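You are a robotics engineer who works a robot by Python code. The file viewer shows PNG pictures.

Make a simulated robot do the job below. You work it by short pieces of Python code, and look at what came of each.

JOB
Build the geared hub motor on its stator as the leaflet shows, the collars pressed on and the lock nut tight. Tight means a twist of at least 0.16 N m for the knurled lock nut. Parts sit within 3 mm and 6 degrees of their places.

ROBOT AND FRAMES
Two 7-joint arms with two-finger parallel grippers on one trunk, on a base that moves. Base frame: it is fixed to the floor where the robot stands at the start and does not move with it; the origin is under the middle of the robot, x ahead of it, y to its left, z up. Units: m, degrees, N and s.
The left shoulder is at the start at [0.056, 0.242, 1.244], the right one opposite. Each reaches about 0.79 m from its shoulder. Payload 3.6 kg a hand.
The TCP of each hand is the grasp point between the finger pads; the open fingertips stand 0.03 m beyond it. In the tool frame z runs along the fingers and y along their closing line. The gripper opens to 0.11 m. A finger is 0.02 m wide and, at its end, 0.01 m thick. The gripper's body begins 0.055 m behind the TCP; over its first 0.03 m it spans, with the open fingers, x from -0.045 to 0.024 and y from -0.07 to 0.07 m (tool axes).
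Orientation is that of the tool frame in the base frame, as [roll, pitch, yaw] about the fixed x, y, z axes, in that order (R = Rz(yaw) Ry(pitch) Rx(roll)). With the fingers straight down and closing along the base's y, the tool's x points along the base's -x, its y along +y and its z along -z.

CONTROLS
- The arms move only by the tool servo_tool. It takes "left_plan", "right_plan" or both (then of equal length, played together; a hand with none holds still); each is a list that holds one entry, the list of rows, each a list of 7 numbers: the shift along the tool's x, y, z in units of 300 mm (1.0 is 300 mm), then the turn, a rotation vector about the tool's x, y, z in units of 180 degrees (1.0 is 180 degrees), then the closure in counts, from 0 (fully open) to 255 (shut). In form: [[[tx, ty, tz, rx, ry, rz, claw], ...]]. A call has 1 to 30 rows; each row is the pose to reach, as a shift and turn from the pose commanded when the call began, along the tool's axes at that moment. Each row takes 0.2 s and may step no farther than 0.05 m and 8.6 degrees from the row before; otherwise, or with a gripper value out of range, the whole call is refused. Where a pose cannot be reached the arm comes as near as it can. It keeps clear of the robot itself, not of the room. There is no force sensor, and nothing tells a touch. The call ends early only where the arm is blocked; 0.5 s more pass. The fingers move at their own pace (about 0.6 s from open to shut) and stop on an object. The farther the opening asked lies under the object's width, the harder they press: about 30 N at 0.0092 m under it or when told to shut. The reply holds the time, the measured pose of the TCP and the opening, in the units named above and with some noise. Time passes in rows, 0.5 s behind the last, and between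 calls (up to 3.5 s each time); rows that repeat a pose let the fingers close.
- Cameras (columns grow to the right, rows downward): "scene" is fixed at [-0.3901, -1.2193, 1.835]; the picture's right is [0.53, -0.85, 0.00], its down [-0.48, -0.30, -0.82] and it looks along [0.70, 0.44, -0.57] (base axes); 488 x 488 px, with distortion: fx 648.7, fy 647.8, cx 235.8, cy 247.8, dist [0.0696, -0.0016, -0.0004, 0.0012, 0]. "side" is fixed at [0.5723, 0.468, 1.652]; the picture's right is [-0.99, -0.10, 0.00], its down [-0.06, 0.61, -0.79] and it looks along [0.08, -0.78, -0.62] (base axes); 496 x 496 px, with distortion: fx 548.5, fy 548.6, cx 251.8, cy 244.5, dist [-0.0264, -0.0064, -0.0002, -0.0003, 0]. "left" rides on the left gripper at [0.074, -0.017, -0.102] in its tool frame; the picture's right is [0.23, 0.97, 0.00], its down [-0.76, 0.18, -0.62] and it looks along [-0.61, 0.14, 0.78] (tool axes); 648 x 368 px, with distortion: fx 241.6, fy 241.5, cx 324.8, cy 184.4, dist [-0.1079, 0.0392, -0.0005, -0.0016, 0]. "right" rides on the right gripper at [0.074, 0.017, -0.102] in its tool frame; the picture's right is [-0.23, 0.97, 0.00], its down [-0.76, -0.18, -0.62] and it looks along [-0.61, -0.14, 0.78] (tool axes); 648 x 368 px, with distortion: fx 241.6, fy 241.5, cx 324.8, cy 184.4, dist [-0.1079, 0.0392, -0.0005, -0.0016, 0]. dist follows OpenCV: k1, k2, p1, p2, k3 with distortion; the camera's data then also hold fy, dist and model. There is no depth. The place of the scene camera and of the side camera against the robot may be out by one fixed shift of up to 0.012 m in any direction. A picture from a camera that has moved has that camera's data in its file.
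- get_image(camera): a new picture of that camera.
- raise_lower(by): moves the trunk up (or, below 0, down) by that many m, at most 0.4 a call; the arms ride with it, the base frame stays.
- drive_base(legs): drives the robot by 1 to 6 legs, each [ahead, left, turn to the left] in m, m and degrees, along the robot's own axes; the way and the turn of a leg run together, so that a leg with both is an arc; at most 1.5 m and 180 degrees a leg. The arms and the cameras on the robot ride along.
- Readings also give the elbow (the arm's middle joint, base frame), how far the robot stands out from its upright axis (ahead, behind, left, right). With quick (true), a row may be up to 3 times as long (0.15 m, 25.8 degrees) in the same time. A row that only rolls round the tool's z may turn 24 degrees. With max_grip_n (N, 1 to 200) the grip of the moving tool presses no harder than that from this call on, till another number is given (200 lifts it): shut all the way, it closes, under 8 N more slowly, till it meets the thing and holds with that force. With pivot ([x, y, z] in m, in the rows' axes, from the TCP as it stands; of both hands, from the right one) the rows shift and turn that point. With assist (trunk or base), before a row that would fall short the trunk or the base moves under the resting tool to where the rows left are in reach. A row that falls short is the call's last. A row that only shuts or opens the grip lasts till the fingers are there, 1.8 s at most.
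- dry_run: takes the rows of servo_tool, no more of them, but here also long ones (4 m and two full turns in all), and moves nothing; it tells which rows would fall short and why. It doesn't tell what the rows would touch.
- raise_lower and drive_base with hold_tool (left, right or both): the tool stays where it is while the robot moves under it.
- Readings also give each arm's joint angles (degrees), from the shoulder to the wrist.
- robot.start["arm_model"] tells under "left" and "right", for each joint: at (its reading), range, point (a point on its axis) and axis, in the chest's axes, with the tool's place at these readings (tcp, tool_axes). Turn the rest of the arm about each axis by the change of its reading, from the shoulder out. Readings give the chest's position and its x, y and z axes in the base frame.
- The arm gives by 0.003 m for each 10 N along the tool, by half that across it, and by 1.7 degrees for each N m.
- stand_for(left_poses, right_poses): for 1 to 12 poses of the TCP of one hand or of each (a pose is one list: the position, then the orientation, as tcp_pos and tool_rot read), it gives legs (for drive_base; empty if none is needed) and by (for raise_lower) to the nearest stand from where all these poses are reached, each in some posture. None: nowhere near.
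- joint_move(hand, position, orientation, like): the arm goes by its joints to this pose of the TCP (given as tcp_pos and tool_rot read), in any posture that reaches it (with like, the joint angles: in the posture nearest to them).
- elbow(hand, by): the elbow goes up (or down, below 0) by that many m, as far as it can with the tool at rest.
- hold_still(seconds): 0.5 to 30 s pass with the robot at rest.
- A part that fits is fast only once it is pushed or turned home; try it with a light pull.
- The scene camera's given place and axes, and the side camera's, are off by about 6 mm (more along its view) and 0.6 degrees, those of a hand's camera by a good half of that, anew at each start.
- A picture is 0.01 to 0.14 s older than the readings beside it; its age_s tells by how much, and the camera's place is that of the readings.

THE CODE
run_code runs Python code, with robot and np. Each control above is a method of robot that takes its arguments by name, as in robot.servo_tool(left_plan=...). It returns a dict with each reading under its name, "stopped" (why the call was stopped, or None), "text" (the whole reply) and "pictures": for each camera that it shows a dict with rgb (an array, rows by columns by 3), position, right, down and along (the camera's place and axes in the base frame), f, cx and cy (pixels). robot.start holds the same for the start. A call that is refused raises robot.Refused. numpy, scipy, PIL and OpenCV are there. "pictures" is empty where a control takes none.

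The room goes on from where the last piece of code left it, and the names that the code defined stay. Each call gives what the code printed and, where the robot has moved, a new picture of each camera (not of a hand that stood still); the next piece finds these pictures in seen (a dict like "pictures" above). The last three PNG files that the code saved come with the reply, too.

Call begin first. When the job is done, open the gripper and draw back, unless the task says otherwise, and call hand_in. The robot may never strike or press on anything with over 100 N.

Request:
begin()

```text
The code runs in /workdir/runs/start0.
time_s: 0.0
left_tcp_pos: [0.4104, -0.0447, 1.254]
left_tool_rot: [180.0, -0.1, -179.9]
left_finger_gap: 0.1102
left_joint angles: [131.5, 2.5, -98.2, 80.0, -89.6, 110.6, -140.7]
left_elbow: [0.3134, 0.2293, 1.4239]
right_tcp_pos: [0.316, -0.4462, 1.2571]
right_tool_rot: [-180.0, -0.1, -180.0]
right_finger_gap: 0.1101
right_joint angles: [21.4, 132.6, -8.5, 111.3, 163.9, -102.5, 42.0]
right_elbow: [0.0287, -0.4737, 1.4507]
trunk travel left (down, up): [-0.359, 0.404]
robot x, y, heading: [-0.0013, -0.0, -0.1]
stands out: [0.468, 0.27, 0.3, 0.546]
chest position: [0.0355, -0.0006, 1.2448]
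chest axes: [[0.995, 0.0, -0.1003], [0.0, 1.0, 0.0002], [0.1003, -0.0002, 0.995]]
at 0 s; pictures: scene, right, left, side
```

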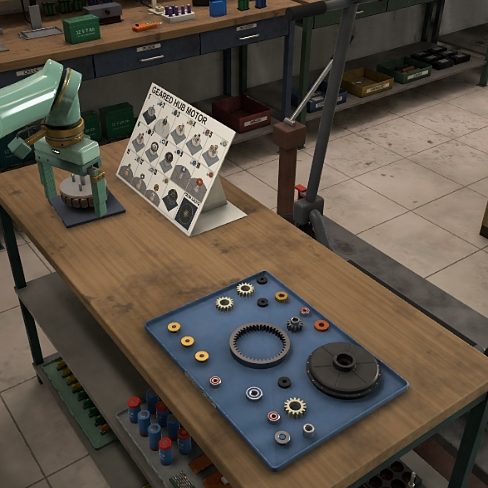

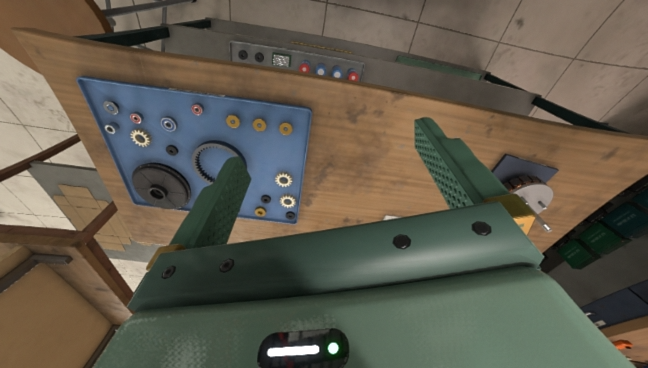

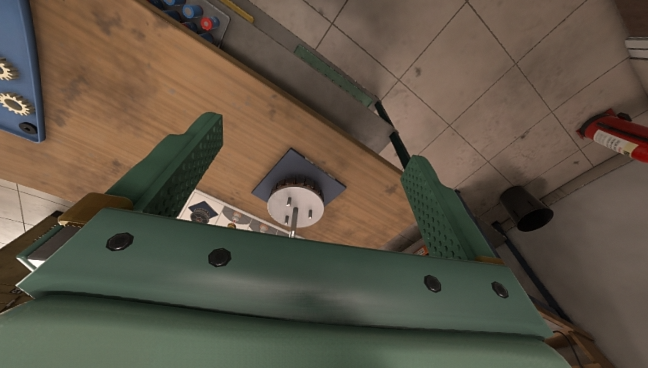

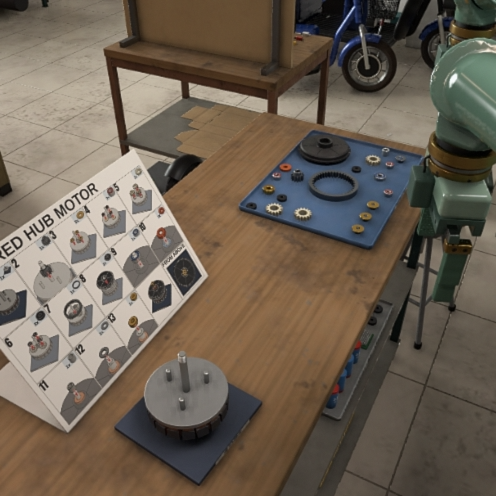

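```python
import numpy as np, cv2, json
from PIL import Image
s=robot.start
print(s.keys())
for k,v in s.items():
    if k not in('pictures','text'): print(k,v)
for k,p in s['pictures'].items():
    print(k,{a:(b if a!='rgb' else b.shape) for a,b in p.items()})
def save(img,name,scale=1,crop=None):
    if isinstance(img,dict): img=img['rgb']
    img=np.asarray(img)
    if crop is not None:
        x0,y0,x1,y1=[int(c) for c in crop]; img=img[max(y0,0):y1,max(x0,0):x1]
    if scale!=1: img=cv2.resize(img,None,fx=scale,fy=scale,interpolation=cv2.INTER_CUBIC)
    Image.fromarray(img).save(name)
save(s['pictures']['side'],'a.png',4,(0,140,220,440))
save(s['pictures']['scene'],'b.png',4,(130,255,420,480))
save(s['pictures']['side'],'c.png',5,(230,120,430,260))
print([m for m in dir(robot) if not m.startswith('_')])
```

```text
dict_keys(['stopped', 'text', 'time_s', 'left_tcp_pos', 'left_tool_rot', 'left_finger_gap', 'left_joint angles', 'left_elbow', 'right_tcp_pos', 'right_tool_rot', 'right_finger_gap', 'right_joint angles', 'right_elbow', 'trunk travel left (down, up)', 'robot x, y, heading', 'stands out', 'chest position', 'chest axes', 'pictures', 'arm_model'])
stopped None
time_s 0.0
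left_tcp_pos [0.4104, -0.0447, 1.254]
left_tool_rot [180.0, -0.1, -179.9]
left_finger_gap 0.1102
left_joint angles [131.5, 2.5, -98.2, 80.0, -89.6, 110.6, -140.7]
left_elbow [0.3134, 0.2293, 1.4239]
right_tcp_pos [0.316, -0.4462, 1.2571]
right_tool_rot [-180.0, -0.1, -180.0]
right_finger_gap 0.1101
right_joint angles [21.4, 132.6, -8.5, 111.3, 163.9, -102.5, 42.0]
right_elbow [0.0287, -0.4737, 1.4507]
trunk travel left (down, up) [-0.359, 0.404]
robot x, y, heading [-0.0013, -0.0, -0.1]
stands out [0.468, 0.27, 0.3, 0.546]
chest position [0.0355, -0.0006, 1.2448]
chest axes [[0.995, 0.0, -0.1003], [0.0, 1.0, 0.0002], [0.1003, -0.0002, 0.995]]
arm_model {'left': {'at': [131.54, 2.54, -98.15, 79.98, -89.63, 110.61, -140.68], 'range': [[-66.0, 170.0], [-23.0, 147.0], [-147.0, 147.0], [2.0, 144.0], [-164.0, 164.0], [-164.0, 164.0], [-172.0, 172.0]], 'point': [[0.0195, 0.1739, 0.0002], [0.0195, 0.242, 0.0002], [0.0895, 0.2461, 0.0622], [0.2564, 0.227, 0.2047], [0.3007, 0.1443, 0.2278], [0.3507, -0.0449, 0.2356], [0.3562, -0.0449, 0.1809]], 'axis': [[0.0, -1.0, 0.0002], [-0.6635, 0.0002, 0.7482], [-0.7475, -0.0445, -0.6628], [0.6521, 0.1415, -0.7448], [-0.255, 0.9661, -0.0398], [0.4943, 0.671, 0.5527], [-0.1007, 0.0001, 0.9949]], 'slides': [False, False, False, False, False, False, False], 'tcp': [0.3698, -0.045, 0.0466], 'tool_axes': [[-0.9949, -0.0018, -0.1007], [-0.0018, 1.0, -0.0003], [0.1007, -0.0001, -0.9949]]}, 'right': {'at': [21.38, 132.6, -8.55, 111.32, 163.86, -102.54, 41.97], 'range': [[-66.0, 170.0], [-23.0, 147.0], [-147.0, 147.0], [2.0, 144.0], [-164.0, 164.0], [-164.0, 164.0], [-172.0, 172.0]], 'point': [[0.0195, -0.1734, 0.0003], [0.0195, -0.2414, 0.0003], [-0.0036, -0.3103, 0.0593], [-0.0296, -0.474, 0.2045], [0.0646, -0.479, 0.2255], [0.2575, -0.445, 0.2279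], [0.263, -0.445, 0.1732]], 'axis': [[0.0, -1.0, 0.0002], [-0.931, -0.0001, -0.365], [-0.2471, -0.7359, 0.6304], [-0.1272, 0.6695, 0.7318], [0.9847, 0.1738, 0.0122], [0.627, -0.6438, -0.4386], [0.1012, -0.0006, -0.9949]], 'slides': [False, False, False, False, False, False, False], 'tcp': [0.2767, -0.4451, 0.0389], 'tool_axes': [[-0.9949, -0.0004, -0.1012], [-0.0004, 1.0, -0.0006], [0.1012, -0.0006, -0.9949]]}}
scene {'position': array([-0.3901, -1.2193,  1.835 ]), 'right': array([ 0.5296, -0.8483,  0.    ]), 'down': array([-0.4834, -0.3018, -0.8218]), 'along': array([ 0.6971,  0.4352, -0.5698]), 'f': 648.7, 'cx': 235.8, 'cy': 247.8, 'fy': 647.8, 'dist': array([ 0.0696, -0.0016, -0.0004,  0.0012,  0.    ]), 'model': 'radial', 'age_s': 0.088, 'rgb': (488, 488, 3)}
right {'position': array([ 0.2417, -0.4276,  1.3569]), 'right': array([0.2271, 0.9738, 0.0012]), 'down': array([ 0.7616, -0.1784,  0.623 ]), 'along': array([ 0.6069, -0.1405, -0.7823]), 'f': 241.6, 'cx': 324.8, 'cy': 184.4, 'fy': 241.5, 'dist': array([-0.1079,  0.0392, -0.0005, -0.0016,  0.    ]), 'model': 'radial', 'age_s': 0.036, 'rgb': (368, 648, 3)}
left {'position': array([ 0.3366, -0.0631,  1.3548]), 'right': array([-2.292e-01,  9.734e-01, -5.000e-04]), 'down': array([0.7613, 0.1795, 0.6231]), 'along': array([ 0.6066,  0.1424, -0.7821]), 'f': 241.6, 'cx': 324.8, 'cy': 184.4, 'fy': 241.5, 'dist': array([-0.1079,  0.0392, -0.0005, -0.0016,  0.    ]), 'model': 'radial', 'age_s': 0.026, 'rgb': (368, 648, 3)}
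side {'position': array([0.5723, 0.468 , 1.652 ]), 'right': array([-0.9946, -0.1042,  0.    ]), 'down': array([-0.0643,  0.6132, -0.7873]), 'along': array([ 0.0821, -0.783 , -0.6166]), 'f': 548.5, 'cx': 251.8, 'cy': 244.5, 'fy': 548.6, 'dist': array([-0.0264, -0.0064, -0.0002, -0.0003,  0.    ]), 'model': 'radial', 'age_s': 0.05, 'rgb': (496, 496, 3)}
['Refused', 'start']
at 0 s; pictures: a.png, b.png, c.png
```

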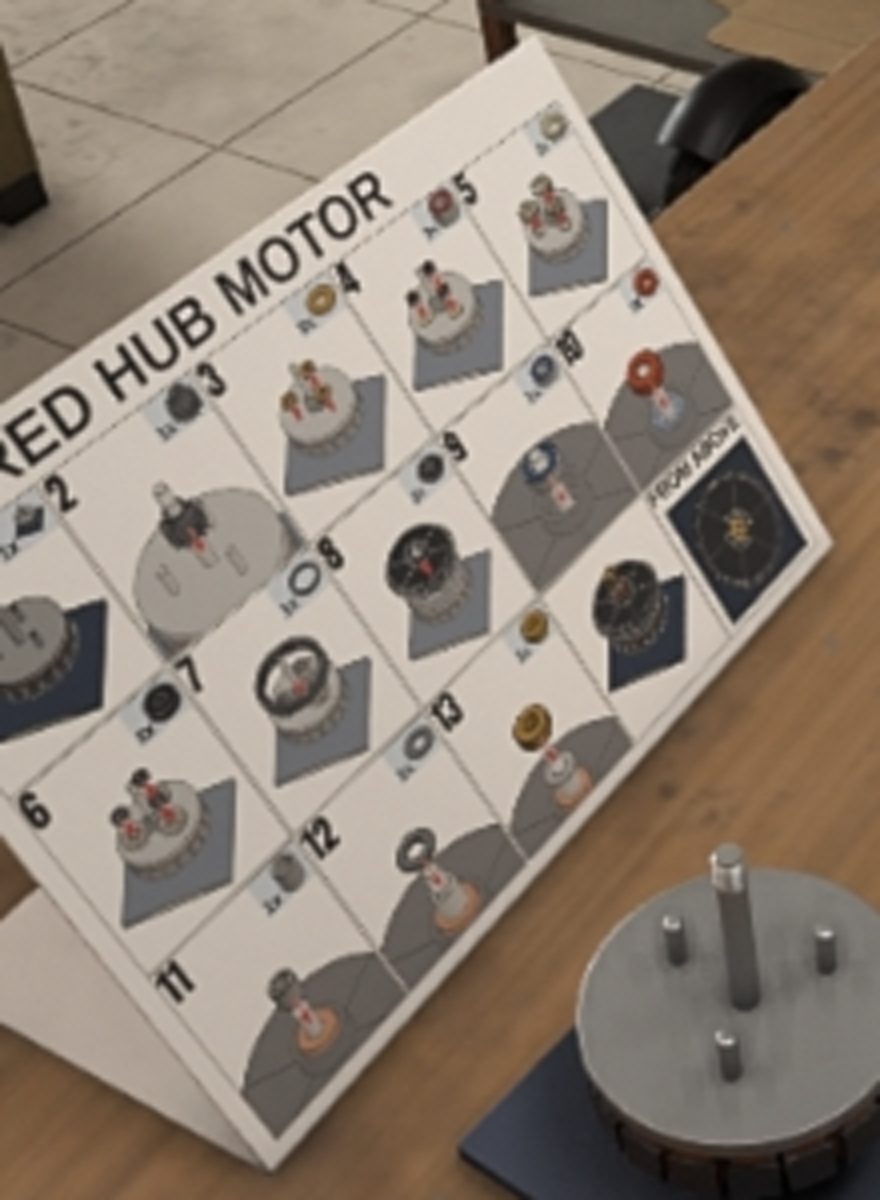

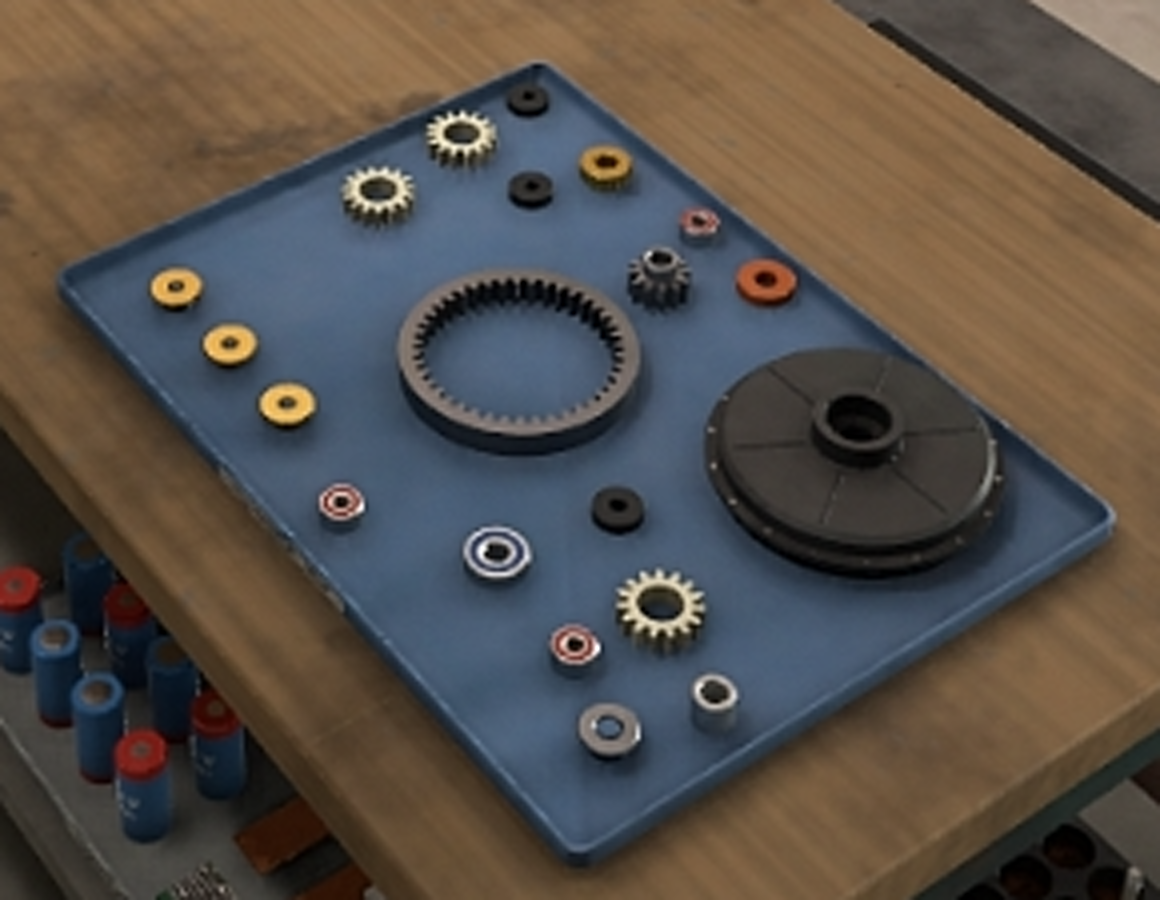

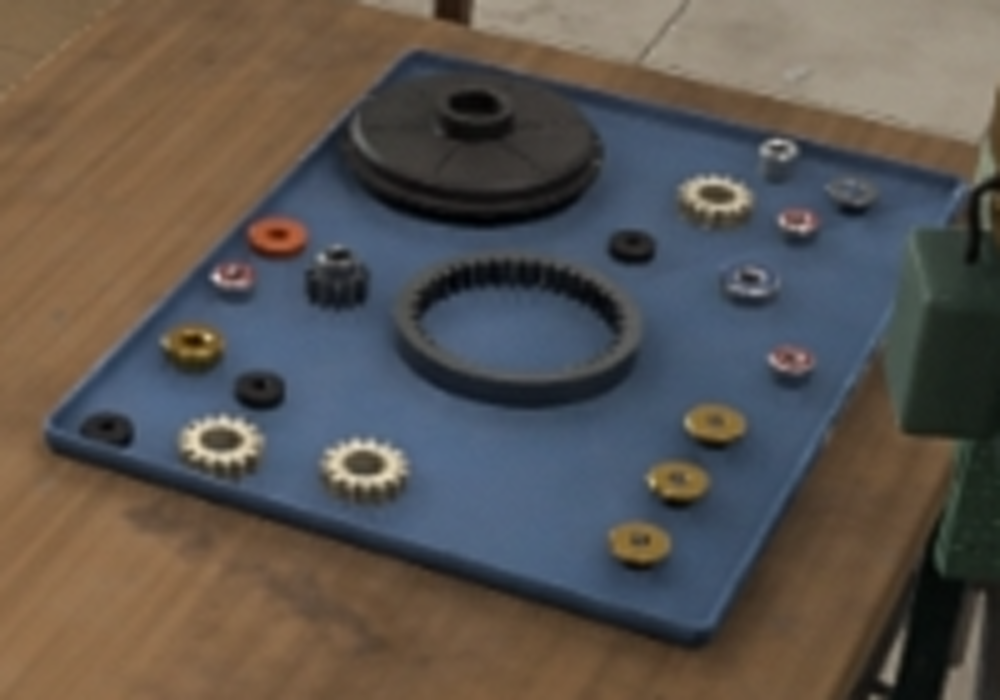

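```python
from scipy.spatial.transform import Rotation as Rot
from scipy.optimize import least_squares
np.set_printoptions(precision=4,suppress=True,linewidth=160)
def Kmat(p): return np.array([[p['f'],0,p['cx']],[0,p['fy'],p['cy']],[0,0,1.]])
def Rcam(p): return np.array([p['right'],p['down'],p['along']]).T
def ray(p,uv):
    n=cv2.undistortPointsIter(np.array([[uv]],float),Kmat(p),np.array(p['dist'],float),None,None,(3,50,1e-9))[0,0]
    d=Rcam(p)@np.array([n[0],n[1],1.]); return np.array(p['position'],float),d/np.linalg.norm(d)
def proj(p,X):
    X=np.atleast_2d(np.array(X,float)); c=(X-p['position'])@Rcam(p)
    x=c[:,0]/c[:,2];y=c[:,1]/c[:,2];k1,k2,p1,p2,k3=p['dist'];r2=x*x+y*y
    g=1+k1*r2+k2*r2*r2+k3*r2**3
    xd=x*g+2*p1*x*y+p2*(r2+2*x*x); yd=y*g+p1*(r2+2*y*y)+2*p2*x*y
    return np.stack([p['f']*xd+p['cx'],p['fy']*yd+p['cy']],1)
def tri(obs):
    A=np.zeros((3,3));b=np.zeros(3)
    for p,uv in obs:
        o,d=ray(p,uv);M=np.eye(3)-np.outer(d,d);A+=M;b+=M@o
    X=np.linalg.solve(A,b)
    return X,[float(np.round(np.linalg.norm(proj(p,X)[0]-uv),1)) for p,uv in obs]
def onz(p,uv,z):
    o,d=ray(p,uv);return o+d*(z-o[2])/d[2]
P=s['pictures']
sc=lambda x,y:(130+(x+.5)/4-.5,255+(y+.5)/4-.5)
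sd=lambda x,y:(230+(x+.5)/5-.5,120+(y+.5)/5-.5)
items={'w1':((176,287),(640,541)),'w2':((230,343),(679,480)),'w3':((287,403),(716,423)),'b1':((341,501),(791,358)),'blue':((497,551),(751,280)),
'b2':((575,645),(797,219)),'washer':((610,728),(851,190)),'spacer':((715,692),(778,150)),'g3':((660,602),(716,194)),'c3':((618,506),(633,243)),
'cover':((857,415),(476,101)),'seal':((766,279),(278,235)),'b3':((699,220),(233,272)),'sun':((660,259),(337,255)),'nut':((606,163),(193,341)),'c2':((531,186),(260,386)),'c1':((528,97),(108,427)),
'g2':((462,133),(222,440)),'g1':((378,190),(365,464)),'ring':((520,352),(520,318))}
for k,(a,b) in items.items(): print(k,*tri([(P['scene'],sc(*a)),(P['side'],sd(*b))]))
print('shaft top',tri([(P['side'],(182,354)),(P['left'],(293,240)),(P['right'],(548,228))]))
print('leaf TR',tri([(P['side'],(133,149)),(P['scene'],(236,133))]))
print('leaf BR',tri([(P['side'],(207,275)),(P['scene'],(190,236))]))
print('leaf BL',tri([(P['side'],(68,432)),(P['scene'],(116,175))]))
```

```text
w1 [ 0.4317 -0.5559  0.9086] [3.3, 3.1]
w2 [ 0.4112 -0.606   0.9091] [3.4, 3.0]
w3 [ 0.3905 -0.6563  0.9091] [3.6, 3.0]
b1 [ 0.3488 -0.7172  0.9101] [4.0, 3.1]
blue [ 0.3627 -0.796   0.9076] [3.8, 2.7]
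b2 [ 0.3326 -0.8565  0.9104] [4.8, 3.2]
washer [ 0.3    -0.8922  0.9104] [4.9, 3.1]
spacer [ 0.3381 -0.9238  0.9158] [4.8, 3.0]
g3 [ 0.3748 -0.8775  0.9113] [4.6, 3.1]
c3 [ 0.4218 -0.8299  0.9055] [4.2, 3.0]
cover [ 0.5079 -0.9138  0.9404] [4.7, 3.3]
seal [ 0.6113 -0.8176  0.9049] [3.9, 3.1]
b3 [ 0.6316 -0.7672  0.9099] [4.2, 3.5]
sun [ 0.5782 -0.7702  0.9219] [4.2, 3.4]
nut [ 0.6476 -0.6995  0.9096] [3.7, 3.3]
c2 [ 0.6121 -0.6708  0.9043] [3.5, 3.2]
c1 [ 0.6833 -0.6274  0.9038] [3.3, 3.2]
g2 [ 0.6273 -0.6156  0.9087] [3.3, 3.1]
g1 [ 0.5583 -0.6028  0.9087] [3.4, 3.2]
ring [ 0.484  -0.738   0.9113] [3.7, 2.9]
shaft top (array([ 0.7256, -0.0386,  1.042 ]), [2.0, 3.3, 4.0])
leaf TR (array([ 0.8874, -0.4268,  1.1505]), [4.2, 3.2])
leaf BR (array([ 0.7493, -0.372 ,  0.897 ]), [3.1, 2.5])
leaf BL (array([0.9045, 0.0134, 0.8946]), [3.3, 1.7])
at 0 s; pictures: none, as the robot has not moved
```

```python
zt=0.892
for cam,pts in (('scene',[(0,200),(100,330),(230,486),(488,395),(300,245)]),('side',[(285,494),(350,355),(415,215)]),('right',[(14,29),(330,73),(647,133)]),('left',[(150,0),(400,170)])):
    for uv in pts:
        X=onz(P[cam],uv,zt); a=np.radians(-21.9)
        print(cam,uv,X,'u,v',X[0]*np.cos(a)+X[1]*np.sin(a),-X[0]*np.sin(a)+X[1]*np.cos(a))
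poses=[[0.726,-0.039,z,180,0,180-22] for z in (0.97,1.12)]+[[x,y,0.93,180,0,180-22] for x,y in ((0.3,-0.89),(0.508,-0.914),(0.683,-0.627),(0.43,-0.556),(0.63,-0.8))]
r=robot.stand_for(right_poses=poses); print(r)
```

```text
scene (0, 200) [0.6117 0.1925 0.892 ] u,v 0.49571948841401364 0.4067646056670747
scene (100, 330) [ 0.3454 -0.4158  0.892 ] u,v 0.4755302537677517 -0.2569975366357313
scene (230, 486) [ 0.1697 -0.8583  0.892 ] u,v 0.4776120408777565 -0.7330154739619672
scene (488, 395) [ 0.6   -1.166  0.892] u,v 0.9916130341642744 -0.8580205819841947
scene (300, 245) [ 0.8615 -0.632   0.892 ] u,v 1.0350468854164698 -0.26511776039684737
side (285, 494) [0.5661 0.0722 0.892 ] u,v 0.49831141964176545 0.2781664030289298
side (350, 355) [ 0.4651 -0.1963  0.892 ] u,v 0.5048017731350181 -0.008674993463222203
side (415, 215) [ 0.2928 -0.6533  0.892 ] u,v 0.5153272066173747 -0.4969729913861451
right (14, 29) [ 0.1618 -0.9397  0.892 ] u,v 0.5005862618526845 -0.8115621912172795
right (330, 73) [ 0.351  -0.4426  0.892 ] u,v 0.49074155999723035 -0.27970455965047
right (647, 133) [0.6245 0.2206 0.892 ] u,v 0.4971108924682145 0.43764629422143486
left (150, 0) [ 0.3937 -0.3353  0.892 ] u,v 0.4903628017406503 -0.1642282802057521
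left (400, 170) [0.6124 0.1843 0.892 ] u,v 0.4994221436015636 0.39942346112881727
{'stopped': None, 'text': 'legs: None\nby: None', 'legs': None, 'by': None, 'pictures': {}}
at 0 s; pictures: scene, side
```

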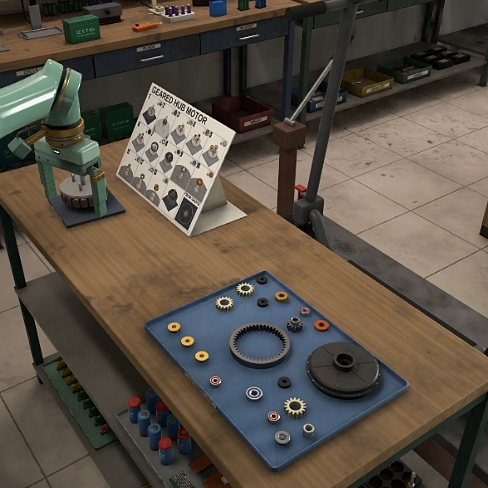

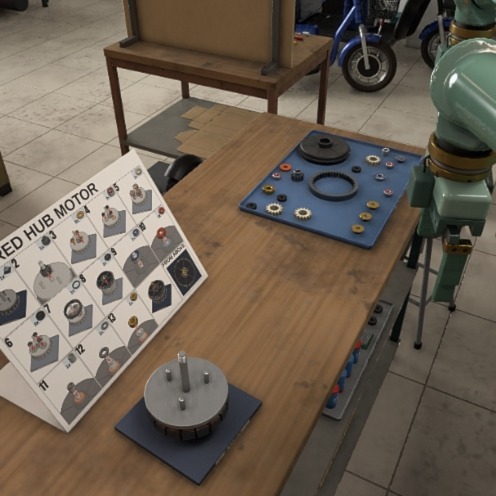

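```python
import time
HEAD=np.radians(-21.9)
U=np.array([np.cos(HEAD),np.sin(HEAD),0]);V=np.array([-np.sin(HEAD),np.cos(HEAD),0]);Z=np.array([0,0,1.])
def uvz(u,v,z): return u*U+v*V+z*Z
def touv(X): X=np.array(X); return np.array([X@U,X@V,X[2]])
def eul(r): return Rot.from_euler('xyz',r,degrees=True).as_matrix()
def toeul(R): return Rot.from_matrix(R).as_euler('xyz',degrees=True)
def rv(v): return Rot.from_rotvec(np.radians(np.array(v,float))).as_matrix()
def torv(R): return np.degrees(Rot.from_matrix(R).as_rotvec())
ST={'r':s,'grip':{'left':0,'right':0}}
def upd(r):
    if 'left_tcp_pos' in r: ST['r']=r
    if r.get('stopped'): print('STOPPED:',r['stopped'])
    return r
def pose(h,r=None):
    r=r or ST['r']; return np.array(r[h+'_tcp_pos'],float),eul(r[h+'_tool_rot'])
def rows_to(dp,dr,g,step=0.04,astep=7.5,nmin=1):
    n=max(nmin,int(np.ceil(np.linalg.norm(dp)/step)),int(np.ceil(np.linalg.norm(dr)/astep)))
    return [list(np.array(dp)*i/n/0.3)+list(np.array(dr)*i/n/180)+[g] for i in range(1,n+1)]
def servo(h,rows,**kw):
    rows=[[float(x) for x in r] for r in rows]
    r=robot.servo_tool(**{h+'_plan':[rows]},**kw); ST['grip'][h]=rows[-1][6]; return upd(r)
def goto(h,p,R=None,g=None,step=0.04,astep=7.5,**kw):
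    for it in range(4):
        p0,R0=pose(h); Rt=R0 if R is None else R
        dp=R0.T@(np.array(p)-p0); dr=torv(R0.T@Rt)
        rows=rows_to(dp,dr,ST['grip'][h] if g is None else g,step,astep)
        r=servo(h,rows[:30],**kw)
        if len(rows)<=30 or r.get('stopped'): break
    return r
def rel(h,d=(0,0,0),rot=(0,0,0),g=None,step=0.04,astep=7.5,nmin=1,**kw):
    p0,R0=pose(h)
    return servo(h,rows_to(R0.T@np.array(d,float),R0.T@np.array(rot,float),ST['grip'][h] if g is None else g,step,astep,nmin),**kw)
def show(r=None):
    r=r or ST['r']
    for k in r:
        if k not in('pictures','text','arm_model'): print(' ',k,r[k])
def img(c):
    r=robot.get_image(camera=c); upd(r); p=r['pictures'][c]; p=dict(p); p['rd']={k:v for k,v in r.items() if k not in('pictures','text')}; return p
r=robot.get_image(camera='right'); print(r['text']); print(r.keys())
L=[]
for i in range(6):
    t=time.time(); r=upd(robot.hold_still(seconds=0.5)); L.append(r['right_tcp_pos']+r['right_tool_rot']+r['robot x, y, heading']+[r['right_finger_gap'],r['time_s'],time.time()-t])
print(np.array(L))
r=rel('right',rot=(0,60,0)); show(r); print(r['pictures'].keys())
```

```text
taken
dict_keys(['stopped', 'text', 'taken', 'pictures'])
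[[   0.3159   -0.4462    1.257  -180.       -0.1    -180.       -0.0013   -0.       -0.1       0.1101    0.5       0.6243]
 [   0.316    -0.4462    1.257  -180.       -0.1    -180.       -0.0013   -0.       -0.1       0.1101    1.        0.5409]
 [   0.316    -0.4462    1.257  -180.       -0.1    -180.       -0.0013   -0.       -0.1       0.1101    1.5       0.5617]
 [   0.316    -0.4462    1.257  -180.       -0.1    -180.       -0.0013   -0.       -0.1       0.1101    2.        0.5363]
 [   0.316    -0.4462    1.257  -180.       -0.1    -180.       -0.0013   -0.       -0.1       0.1101    2.5       0.5998]
 [   0.316    -0.4462    1.257  -180.       -0.1    -180.       -0.0013   -0.       -0.1       0.1101    3.1       0.5989]]
  stopped None
  time_s 3.7
  left_tcp_pos [0.41, -0.0449, 1.254]
  left_tool_rot [180.0, -0.1, -179.9]
  left_finger_gap 0.1102
  left_joint angles [131.6, 2.5, -98.1, 80.0, -89.6, 110.7, -140.7]
  left_elbow [0.3116, 0.229, 1.4233]
  right_tcp_pos [0.3162, -0.4455, 1.256]
  right_tool_rot [-179.9, -1.1, -180.0]
  right_finger_gap 0.1101
  right_joint angles [21.5, 124.8, -2.7, 110.5, 164.0, -113.2, 52.4]
  right_elbow [0.0365, -0.4994, 1.421]
  right hand out of reach, approached as far as the arm can row 1 (row 1: joint 5 at its end (1 is at the shoulder); short by 0.001 m and 6.0 degrees)
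  right joints allow a turn about the tool's z of [120.0, -230.0]
  trunk travel left (down, up) [-0.359, 0.404]
  robot x, y, heading [-0.0013, -0.0001, -0.1]
  stands out [0.468, 0.27, 0.3, 0.572]
  chest position [0.0354, -0.0005, 1.2447]
  chest axes [[0.9949, -0.0001, -0.1004], [0.0001, 1.0, 0.0001], [0.1004, -0.0001, 0.9949]]
dict_keys([])
at 4 s; pictures: scene, side
```

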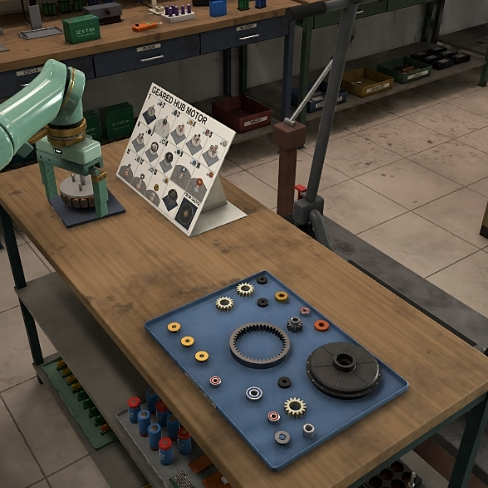

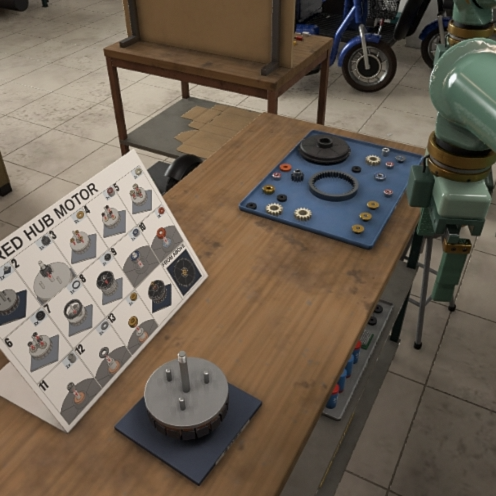

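```python
AM=s['arm_model']
def fk(h,q,full=False):
    m=AM[h]; R=np.eye(3); t=np.zeros(3); pts=[];axs=[]
    for i in range(7):
        a=np.array(m['axis'][i]);a=a/np.linalg.norm(a);p=np.array(m['point'][i])
        pts.append(R@p+t);axs.append(R@a)
        th=np.radians(q[i]-m['at'][i]);K=np.array([[0,-a[2],a[1]],[a[2],0,-a[0]],[-a[1],a[0],0]])
        Ri=np.eye(3)+np.sin(th)*K+(1-np.cos(th))*K@K
        t=t+R@(p-Ri@p);R=R@Ri
    P_=R@np.array(m['tcp'])+t;Rt=R@np.array(m['tool_axes']).T
    return (P_,Rt,np.array(pts),np.array(axs)) if full else (P_,Rt)
def chest(r=None):
    r=r or ST['r']; return np.array(r['chest position']),np.array(r['chest axes']).T
def ik1(h,p,R,q0,ch=None,it=60,margin=3):
    cp,cR=ch or chest(); p=cR.T@(np.array(p)-cp);R=cR.T@R
    rg=np.array(AM[h]['range']);q=np.array(q0,float)
    for k in range(it):
        P_,Rt,pts,axs=fk(h,q,True)
        e=np.r_[p-P_,0.2*Rot.from_matrix(R@Rt.T).as_rotvec()]
        if np.linalg.norm(e)<2e-4: break
        J=np.vstack([np.cross(axs,P_-pts).T,0.2*axs.T])
        dq=J.T@np.linalg.solve(J@J.T+1e-4*np.eye(6),e); m=np.abs(dq).max()
        if m>0.4:dq*=0.4/m
        q=np.clip(q+np.degrees(dq),rg[:,0]+margin,rg[:,1]-margin)
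    return q,np.linalg.norm(e),cR@pts[3]+cp
def iks(h,p,R,n=30,ch=None):
    rg=np.array(AM[h]['range']);out=[];rng=np.random.default_rng(0)
    for i in range(n):
        q,e,el=ik1(h,p,R,rng.uniform(rg[:,0],rg[:,1]),ch)
        if e<1e-3: out.append((np.minimum(q-rg[:,0],rg[:,1]-q).min(),q,el))
    out.sort(key=lambda x:-x[0]);return out
cp,cR=chest()
for h in('left','right'):
    P_,Rt=fk(h,ST['r'][h+'_joint angles']);print(cR@P_+cp,toeul(cR@Rt),pose(h)[0])
    P_,Rt,pts,axs=fk(h,[0]*7,True);print(pts,axs,P_,Rt,sep='\n')
def down(yaw): return eul([180,0,180+yaw])
for m,q,el in iks('right',[0.45,-0.40,1.2],down(0))[:12]: print(round(m),q.round(),el)
```

```text
[ 0.4073 -0.0458  1.2543] [ 179.9648   -0.0128 -179.9554] [ 0.41   -0.0449  1.254 ]
[[ 0.0195  0.1739  0.0002]
 [ 0.0195  0.242   0.0002]
 [ 0.0195  0.2419 -0.0934]
 [ 0.0487  0.2419 -0.3118]
 [ 0.0196  0.2419 -0.4039]
 [ 0.0197  0.2419 -0.5997]
 [ 0.0198  0.2419 -0.6547]]
[[ 0.     -1.      0.0002]
 [ 1.      0.0001  0.0005]
 [-0.0004  0.0002  1.    ]
 [-0.     -1.      0.0001]
 [-0.0004  0.      1.    ]
 [-0.0002 -0.8659  0.5002]
 [-0.0005  0.      1.    ]]
[ 0.0198  0.2418 -0.7897]
[[-1.      0.      0.0005]
 [ 0.0001  1.     -0.    ]
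 [-0.0005 -0.0001 -1.    ]]
[ 0.3147 -0.4464  1.2565] [-179.8995   -1.0545  179.9904] [ 0.3162 -0.4455  1.256 ]
[[ 0.0195 -0.1734  0.0003]
 [ 0.0195 -0.2414  0.0003]
 [ 0.0196 -0.2414 -0.0933]
 [ 0.0488 -0.2414 -0.3117]
 [ 0.0197 -0.2415 -0.4039]
 [ 0.0198 -0.2416 -0.5998]
 [ 0.0198 -0.2415 -0.6547]]
[[ 0.     -1.      0.0002]
 [-1.     -0.     -0.0005]
 [ 0.0005 -0.0003 -1.    ]
 [ 0.0001 -1.      0.0002]
 [ 0.0004 -0.0003 -1.    ]
 [ 0.0003 -0.8661 -0.4999]
 [ 0.0004 -0.0003 -1.    ]]
[ 0.0199 -0.2416 -0.7897]
[[-1.     -0.      0.0004]
 [ 0.      1.     -0.0003]
 [-0.0004 -0.0002 -1.    ]]
9 [-20. 130.  24.  95. 155. -96.  48.] [ 0.1713 -0.4718  1.4213]
4 [ -37.  119.   53.   95. -108.  116.  168.] [ 0.1823 -0.5049  1.3561]
3 [136. -20. 117.  95. -99. -94. -33.] [ 0.2939 -0.1597  1.4282]
3 [  96.   63.  -63.   95. -159.  161.  140.] [ 0.2175 -0.5094  1.2567]
3 [  96.  -20.   63.   95.  -21. -161.   -4.] [ 0.3571 -0.1604  1.2567]
3 [-16. 140.  11.  95. 161. -86.  37.] [ 0.1711 -0.4396  1.4566]
3 [-15. 144.   6.  95. -62.  82. 165.] [ 0.1727 -0.4227  1.4702]
3 [ -32.  121.   46.   95. -102.  112.  169.] [ 0.1789 -0.4999  1.3705]
3 [  98.   64.  -66.   95.  161. -157.   99.] [ 0.215  -0.5106  1.2622]
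3 [ 96. -20.  63.  95.  16. 161.  33.] [ 0.3571 -0.1604  1.2567]
3 [ -63.  114.   89.   95.  152. -137.   82.] [ 0.2    -0.514   1.2989]
3 [ -63.  114.   89.   95. -131.  137.  159.] [ 0.1999 -0.514   1.2989]
at 4 s; pictures: none, as the robot has not moved
```

```python
r=rel('right',rot=(0,0,130),astep=20); show(r)
p=img('right'); save(p,'a.png',2)
```

```text
stopped None
  time_s 5.4
  left_tcp_pos [0.4102, -0.0448, 1.2542]
  left_tool_rot [180.0, -0.1, -179.9]
  left_finger_gap 0.1102
  left_joint angles [131.7, 2.5, -98.1, 79.9, -89.6, 110.8, -140.7]
  left_elbow [0.3084, 0.2273, 1.4221]
  right_tcp_pos [0.3158, -0.4456, 1.2564]
  right_tool_rot [180.0, -1.1, -49.7]
  right_finger_gap 0.1101
  right_joint angles [23.2, 113.3, 5.4, 112.1, 164.3, -127.0, -62.5]
  right_elbow [0.0446, -0.5282, 1.3725]
  right joints allow a turn about the tool's z of [260.0, -110.0]
  trunk travel left (down, up) [-0.359, 0.404]
  robot x, y, heading [-0.0013, -0.0, -0.1]
  stands out [0.468, 0.27, 0.3, 0.602]
  chest position [0.0378, -0.0002, 1.2449]
  chest axes [[0.9949, 0.0, -0.1012], [0.0, 1.0, 0.0003], [0.1012, -0.0003, 0.9949]]
at 5 s; pictures: scene, right, side, a.png
```

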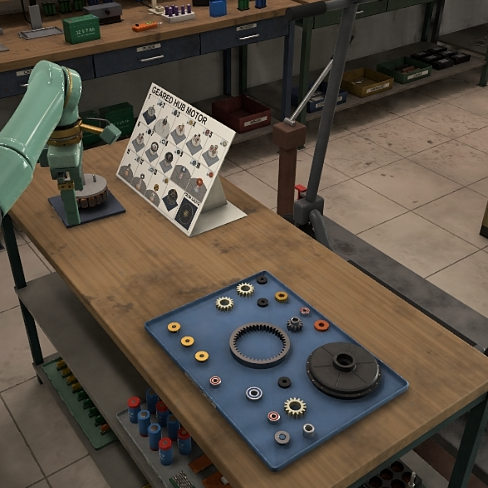

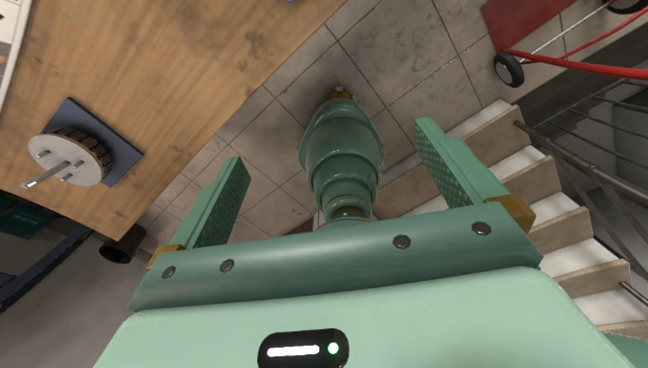

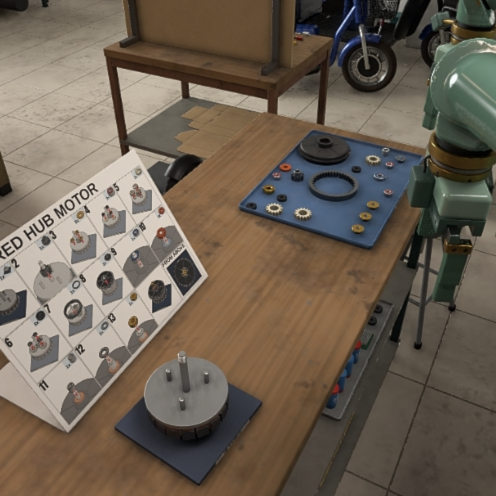

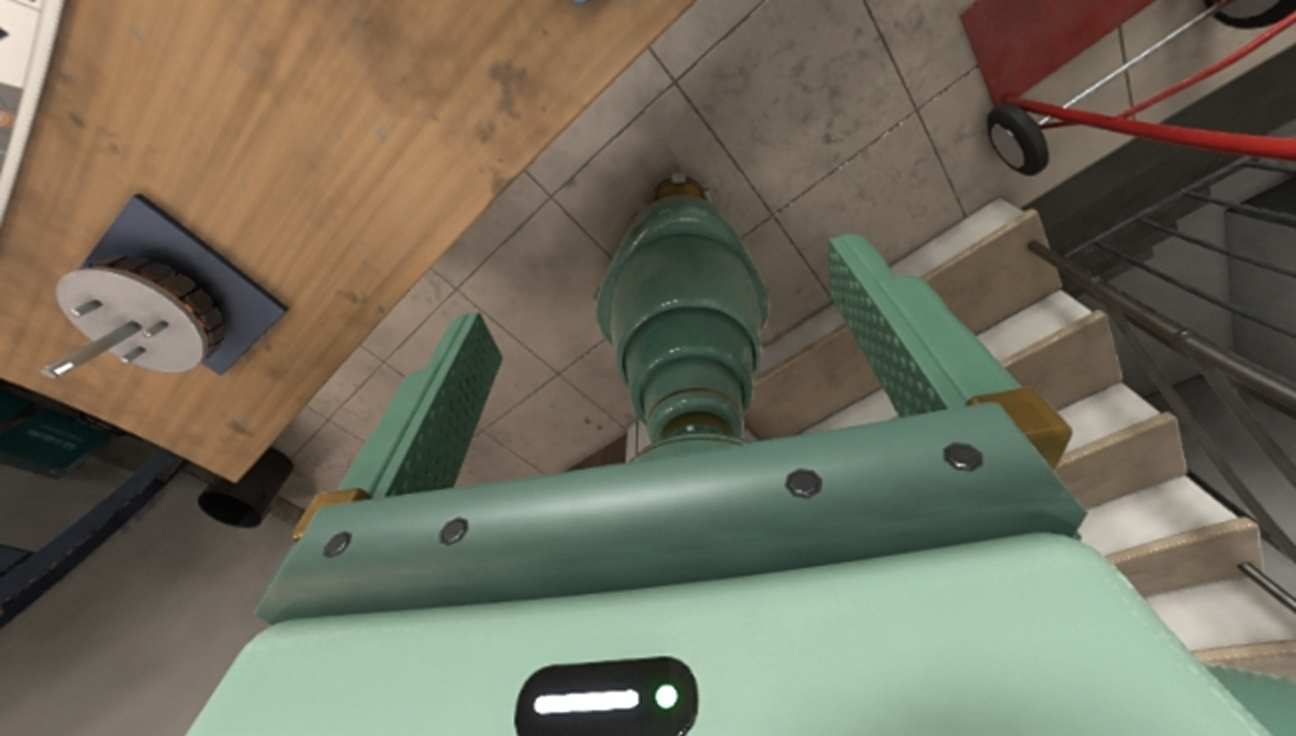

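```python
r=rel('right',rot=(0,0,-130),astep=20)
def basepose(r=None):
    r=r or ST['r']; x,y,hd=r['robot x, y, heading']; return np.array([x,y,0.]),hd
def drive_to(u,v,hd=-21.9,**kw):
    b,h0=basepose(); d=uvz(u,v,0)-b; a=np.radians(h0)
    legs=[]
    if abs(hd-h0)>1.5:
        legs.append([0,0,hd-h0]); a=np.radians(hd)
    legs.append([float(d[0]*np.cos(a)+d[1]*np.sin(a)),float(-d[0]*np.sin(a)+d[1]*np.cos(a)),0])
    r=upd(robot.drive_base(legs=legs,**kw)); b,h0=basepose(); print('base uv',touv(b),h0); return r
r=drive_to(0.10,-0.05); show(r)
for i in range(2):
    r=upd(robot.raise_lower(by=-0.05)); cp,cR=chest(); print(touv(cp),toeul(cR),r['stands out'],touv(pose('left')[0]),touv(pose('right')[0]),touv(basepose()[0]))
```

```text
base uv [ 0.1006 -0.0505  0.    ] -21.9
  stopped None
  time_s 10.3
  left_tcp_pos [0.4366, -0.2782, 1.2547]
  left_tool_rot [-179.9, 0.0, 158.3]
  left_finger_gap 0.1102
  left_joint angles [131.6, 2.5, -98.1, 80.0, -89.6, 110.7, -140.7]
  left_elbow [0.4487, 0.0116, 1.4237]
  right_tcp_pos [0.2015, -0.6139, 1.2548]
  right_tool_rot [180.0, -1.1, 158.3]
  right_finger_gap 0.1101
  right_joint angles [21.2, 126.6, -3.9, 110.5, 164.1, -111.0, 50.0]
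  right_elbow [-0.0776, -0.5545, 1.4284]
  trunk travel left (down, up) [-0.358, 0.405]
  robot x, y, heading [0.0745, -0.0844, -21.9]
  stands out [0.467, 0.32, 0.3, 0.567]
  chest position [0.1067, -0.0961, 1.2447]
  chest axes [[0.9236, -0.3702, -0.1001], [0.3721, 0.9282, 0.0002], [0.0928, -0.0374, 0.995]]
[ 0.148  -0.0494  1.1977] [  0.0093   7.9218 -21.8434] [0.467, 0.32, 0.302, 0.567] [ 0.5081 -0.0945  1.2041] [ 0.4228 -0.4959  1.2008] [ 0.1003 -0.0503  0.    ]
[ 0.1659 -0.0501  1.1452] [  0.0218  10.7613 -21.8411] [0.468, 0.32, 0.304, 0.562] [ 0.5084 -0.095   1.1553] [ 0.4289 -0.4966  1.1455] [ 0.1004 -0.0504  0.    ]
at 13 s; pictures: scene, right, left, side
```

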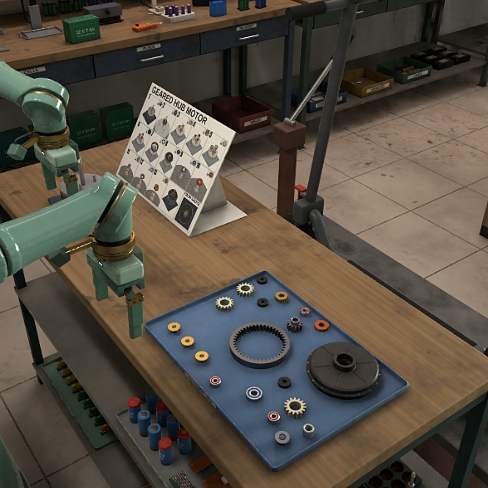

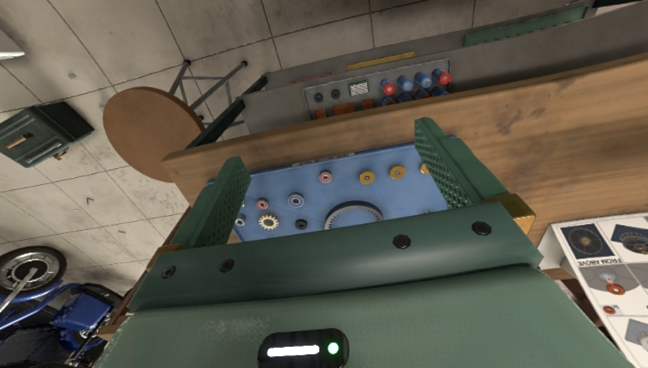

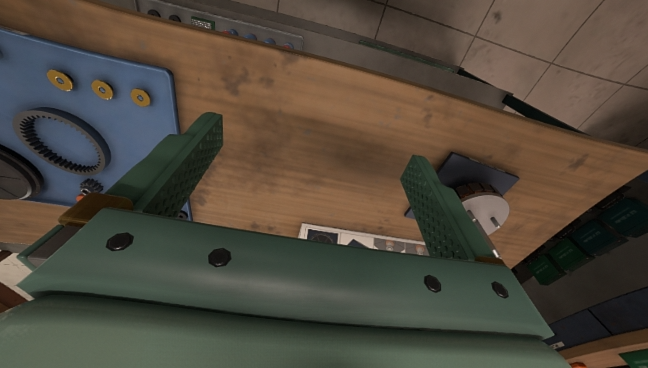

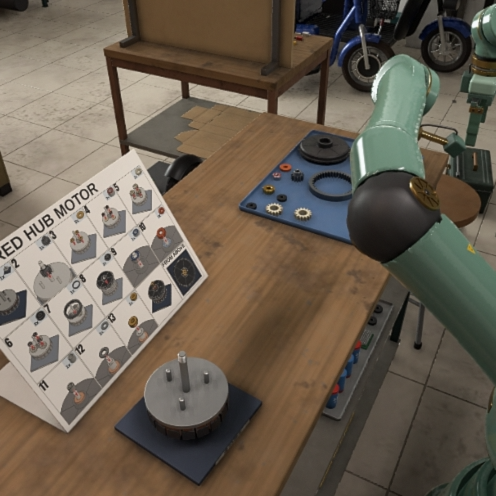

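```python
r=upd(robot.raise_lower(by=0.05))
r=drive_to(0.18,-0.05)
BL=np.array([0.9045,0.0134,0.8946]);BR=np.array([0.7493,-0.372,0.897]);TR=np.array([0.8874,-0.4268,1.1505])
lx=BR-BL; ly=TR-BR
CAM={'left':np.array([0.074,-0.017,-0.102]),'right':np.array([0.074,0.017,-0.102])}
def toolR(yaw=0,pitch=0,roll=0):
    # yaw relative to the table heading; pitch tilts the fingers forward
    return rv([0,0,-21.9+yaw])@rv([0,-pitch,0])@eul([180,0,180])@rv([0,0,roll])
def look_pose(T,R,dist,a=17):
    a=np.radians(a); Tt=np.array([0.074,0,-0.102])+dist*np.array([-np.sin(a),0,np.cos(a)])
    return np.array(T)-R@Tt
def dry(h,p,R):
    p0,R0=pose(h); rows=rows_to(R0.T@(np.array(p)-p0),torv(R0.T@R),ST['grip'][h],step=0.06,astep=10)
    r=robot.dry_run(**{h+'_plan':[[[float(x) for x in rr] for rr in rows]]}); return r
R=toolR(0,23)
for b in (0.72,0.44,0.16):
    for a in (0.8,0.5,0.2):
        p=look_pose(BL+a*lx+b*ly,R,0.21); q,e,el=ik1('left',p,R,ST['r']['left_joint angles']); print(a,b,touv(p),touv(p+R@CAM['left']),q.round(),round(e,4))
p=look_pose(BL+0.8*lx+0.72*ly,R,0.21)
print(dry('left',p,R)['text'])
```

```text
base uv [ 0.1772 -0.0477  0.    ] -21.7
0.8 0.72 [0.914  0.0179 1.1749] [0.806  0.0009 1.2399] [ 115.  -15. -130.    5.  -76.   94. -169.] 0.0627
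0.5 0.72 [0.9141 0.1425 1.1742] [0.8061 0.1255 1.2392] [ 121.    7. -122.   30.  -85.   86. -169.] 0.1096
0.2 0.72 [0.9141 0.2672 1.1735] [0.8062 0.2502 1.2385] [ 115.   11. -121.    9.  -85.   93. -169.] 0.1262
0.8 0.44 [0.8724 0.0177 1.104 ] [0.7644 0.0007 1.1689] [ 113.    0. -109.   40. -105.   85. -166.] 0.0001
0.5 0.44 [0.8725 0.1424 1.1032] [0.7645 0.1254 1.1682] [ 116.   19. -110.   55. -104.   82. -169.] 0.0004
0.2 0.44 [0.8725 0.267  1.1025] [0.7646 0.25   1.1675] [ 120.   30. -122.   54.  -91.   75. -169.] 0.0457
0.8 0.16 [0.8308 0.0175 1.033 ] [0.7228 0.0005 1.0979] [ 111.   10. -112.   65. -110.   77. -145.] 0.0
0.5 0.16 [0.8309 0.1422 1.0323] [0.7229 0.1252 1.0972] [ 113.   28. -113.   75. -111.   74. -152.] 0.0
0.2 0.16 [0.8309 0.2668 1.0315] [0.723  0.2498 1.0965] [ 113.   41. -114.   74. -107.   71. -167.] 0.0
left hand would fall short: row 5, 6 (row 5: joint 7 at its end (1 is at the shoulder); short by 0.034 m and 2.0 degrees; no clear posture reaches the last pose from here; it does with the base 0.1 m ahead and 0.0 to the left; it does with the tool turned by [-11.0, -28.0, 0.0] degrees about the base axes; with assist the robot looks for a place from which the rows are in reach)
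at 16 s; pictures: scene, right, left, side
```

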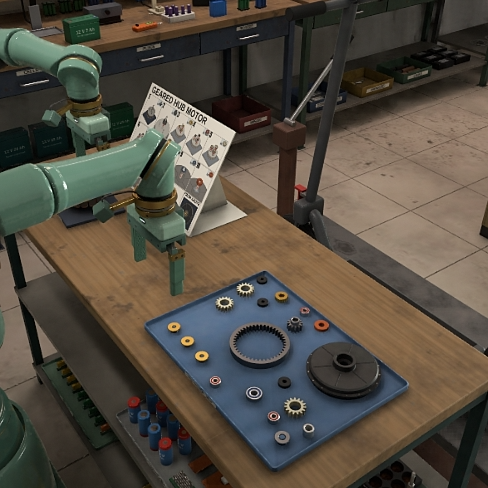

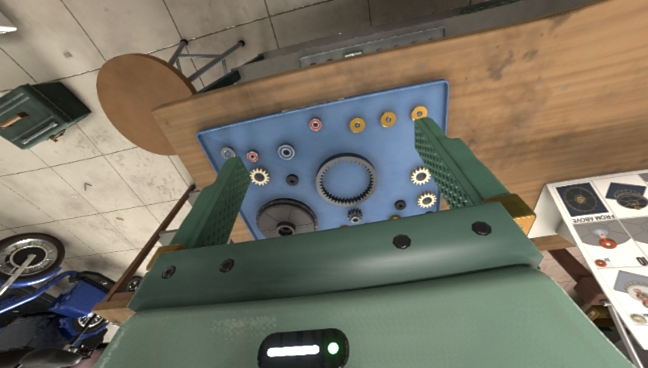

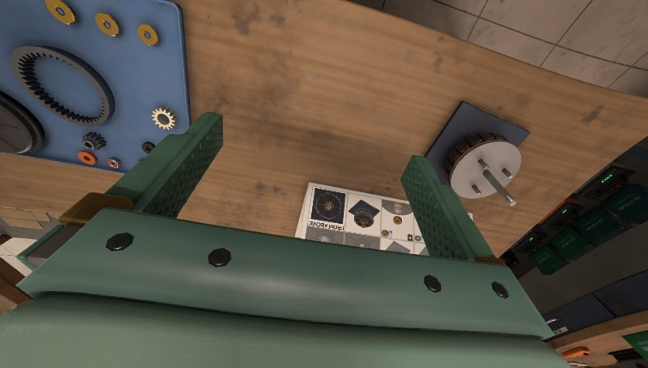

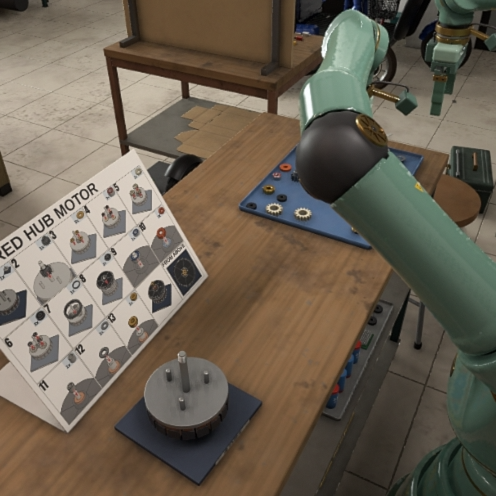

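```python
for m,q,el in iks('left',uvz(0.66,0.1,1.2),toolR(0,25),60)[:14]: print('L',round(m),q.round(),touv(el))
for yaw in (-45,0,45,90):
    for m,q,el in iks('right',uvz(0.68,-0.29,1.0),toolR(yaw,0),40)[:6]: print('R',yaw,round(m),q.round(),touv(el))
```

```text
L 33 [ 133.   38.  -98.  111.  129. -103.  104.] [0.4638 0.3634 1.3405]
L 33 [ 125.   38.  -88.  111.  130. -113.  109.] [0.4807 0.365  1.3101]
L 25 [ 122.   38.  -84.  111. -128.  117. -147.] [0.4861 0.3643 1.3001]
L 19 [ 151.   33. -120.  111.  131.  -82.   92.] [0.4248 0.3428 1.4017]
L 19 [ 151.   33. -120.  111.  131.  -82.   92.] [0.4243 0.3424 1.4025]
L 15 [ 110.   36.  -70.  111. -145.  133. -157.] [0.507  0.3555 1.2571]
L 14 [ 102.   33.  -59.  111.  141. -150.  132.] [0.521  0.3419 1.2243]
L 14 [ 156.   30. -127.  111.  -89.   76. -135.] [0.4111 0.3303 1.4206]
L 12 [ 101.   32.  -58.  111.  142. -152.  133.] [0.5222 0.3403 1.2212]
L 12 [ 108.   35.  -67.  111. -148.  137. -160.] [0.5105 0.3528 1.2492]
L 10 [ 160.   27. -132.  111.  -83.   70. -136.] [0.3995 0.3176 1.4354]
L 9 [ 100.   32.  -56.  111.  144. -155.  137.] [0.5245 0.3371 1.2154]
L 8 [ 105.   35.  -64.  111. -153.  141. -164.] [0.5147 0.349  1.2396]
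L 8 [ 105.   34.  -64.  111. -154.  142. -164.] [0.515  0.3487 1.2388]
R -45 43 [ 108.   47. -104.  100. -114.   99. -113.] [ 0.4821 -0.4981  1.2264]
R -45 31 [  91.   47.  -81.  100. -133.  116. -121.] [ 0.4818 -0.4999  1.1684]
R -45 30 [  90.   47.  -79.  100. -134.  118. -122.] [ 0.4818 -0.4994  1.164 ]
R -45 21 [  72.   41.  -53.  100.  129. -143.  151.] [ 0.4816 -0.4788  1.0966]
R -45 17 [  80.   45.  -66.  100. -147.  130. -130.] [ 0.4817 -0.4921  1.1297]
R -45 11 [  77.   44.  -61.  100. -153.  135. -134.] [ 0.4816 -0.4876  1.1166]
R 0 15 [ 127.   39. -132.  100.  -92.   78. -154.] [ 0.4823 -0.4709  1.2995]
R 0 10 [ 131.   37. -137.  100.  134.  -73.   67.] [ 0.4823 -0.4607  1.3147]
R 0 6 [  66.   38.  -45.  100.  136. -158.  116.] [ 0.4814 -0.4645  1.072 ]
R 0 6 [  91.   47.  -81.  100. -133.  116. -166.] [ 0.4818 -0.4999  1.1682]
R 0 4 [ 134.   33. -143.  100.  -80.   68. -154.] [ 0.4823 -0.4464  1.3324]
R 0 3 [  87.   47.  -76.  100. -137.  121. -169.] [ 0.4818 -0.4981  1.1551]
R 45 39 [ 100.   48.  -93.  100.  125. -107.   42.] [ 0.4819 -0.501   1.1994]
R 45 11 [ 130.   37. -136.  100.  134.  -74.   23.] [ 0.4823 -0.4629  1.3118]
R 45 8 [  67.   38.  -45.  100.  135. -156.   70.] [ 0.4814 -0.4661  1.0743]
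R 45 7 [-54. 140.  50. 100. -94.  79. 161.] [ 0.4822 -0.4747  1.2929]
R 45 6 [-52. 141.  47. 100. -91.  77. 161.] [ 0.4822 -0.4694  1.302 ]
R 45 3 [  73.   42.  -55.  100. -161.  141.  130.] [ 0.4815 -0.4811  1.1011]
R 90 16 [ 127.   40. -131.  100.  132.  -78.  -19.] [ 0.4823 -0.4723  1.2971]
R 90 7 [-54. 140.  51. 100. 131. -80. -18.] [ 0.4822 -0.4752  1.2921]
R 90 7 [ -59.  137.   58.  100. -101.   85.  116.] [ 0.4822 -0.4847  1.2723]
R 90 6 [  66.   38.  -44.  100.  136. -158.   26.] [ 0.4814 -0.4643  1.0717]
R 90 5 [  74.   42.  -56.  100. -159.  140.   86.] [ 0.4815 -0.4826  1.1042]
R 90 4 [ -62.  136.   62.  100. -104.   89.  115.] [ 0.4821 -0.4889  1.2617]
at 16 s; pictures: none, as the robot has not moved
```

```python
r=upd(robot.raise_lower(by=0.05))
def jmove(h,p,R,like):
    return upd(robot.joint_move(hand=h,position=[float(x) for x in p],orientation=[float(x) for x in toeul(R)],like=[float(x) for x in like]))
def brief():
    r=ST['r']
    for h in('left','right'):
        p,R=pose(h); print(h,'uvz',touv(p),'rot',r[h+'_tool_rot'],'gap',r[h+'_finger_gap'],r[h+'_joint angles'],'elb',touv(r[h+'_elbow']))
    for k in r:
        if 'reach' in k or 'block' in k: print(k,r[k])
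    print('base',touv(basepose()[0]),basepose()[1],'chest',touv(r['chest position']),'t',r['time_s'])
r=jmove('left',uvz(0.64,0.12,1.22),toolR(0,25),[125,38,-88,111,130,-113,109]);brief()
r=jmove('right',uvz(0.6,-0.42,1.2),toolR(0,0),[125,48,-110,100,125,-107,87]);brief()
```

```text
left uvz [0.6403 0.1191 1.2199] rot [179.8, 25.1, 158.1] gap 0.1102 [120.1, 43.3, -90.6, 116.7, 124.1, -108.7, 108.1] elb [0.4585 0.3874 1.3491]
right uvz [ 0.5112 -0.4949  1.2448] rot [-179.6, -2.4, 158.4] gap 0.1101 [14.7, 133.0, -6.6, 108.9, 163.2, -101.1, 40.8] elb [ 0.2287 -0.5207  1.4577]
base [ 0.177  -0.0476  0.    ] -21.6 chest [ 0.2143 -0.0489  1.2479] t 21.6
left uvz [0.6401 0.1189 1.2201] rot [179.8, 25.1, 158.1] gap 0.1102 [120.3, 43.3, -90.1, 116.6, 124.7, -109.2, 108.3] elb [0.4566 0.3861 1.3452]
right uvz [ 0.5994 -0.4203  1.1995] rot [179.9, -0.1, 158.0] gap 0.1101 [134.0, 67.0, -110.7, 104.6, 152.2, -125.8, 81.4] elb [ 0.3582 -0.5661  1.3267]
base [ 0.177  -0.0476  0.    ] -21.6 chest [ 0.2134 -0.0484  1.2462] t 25.7
at 26 s; pictures: scene, right, left, side
```

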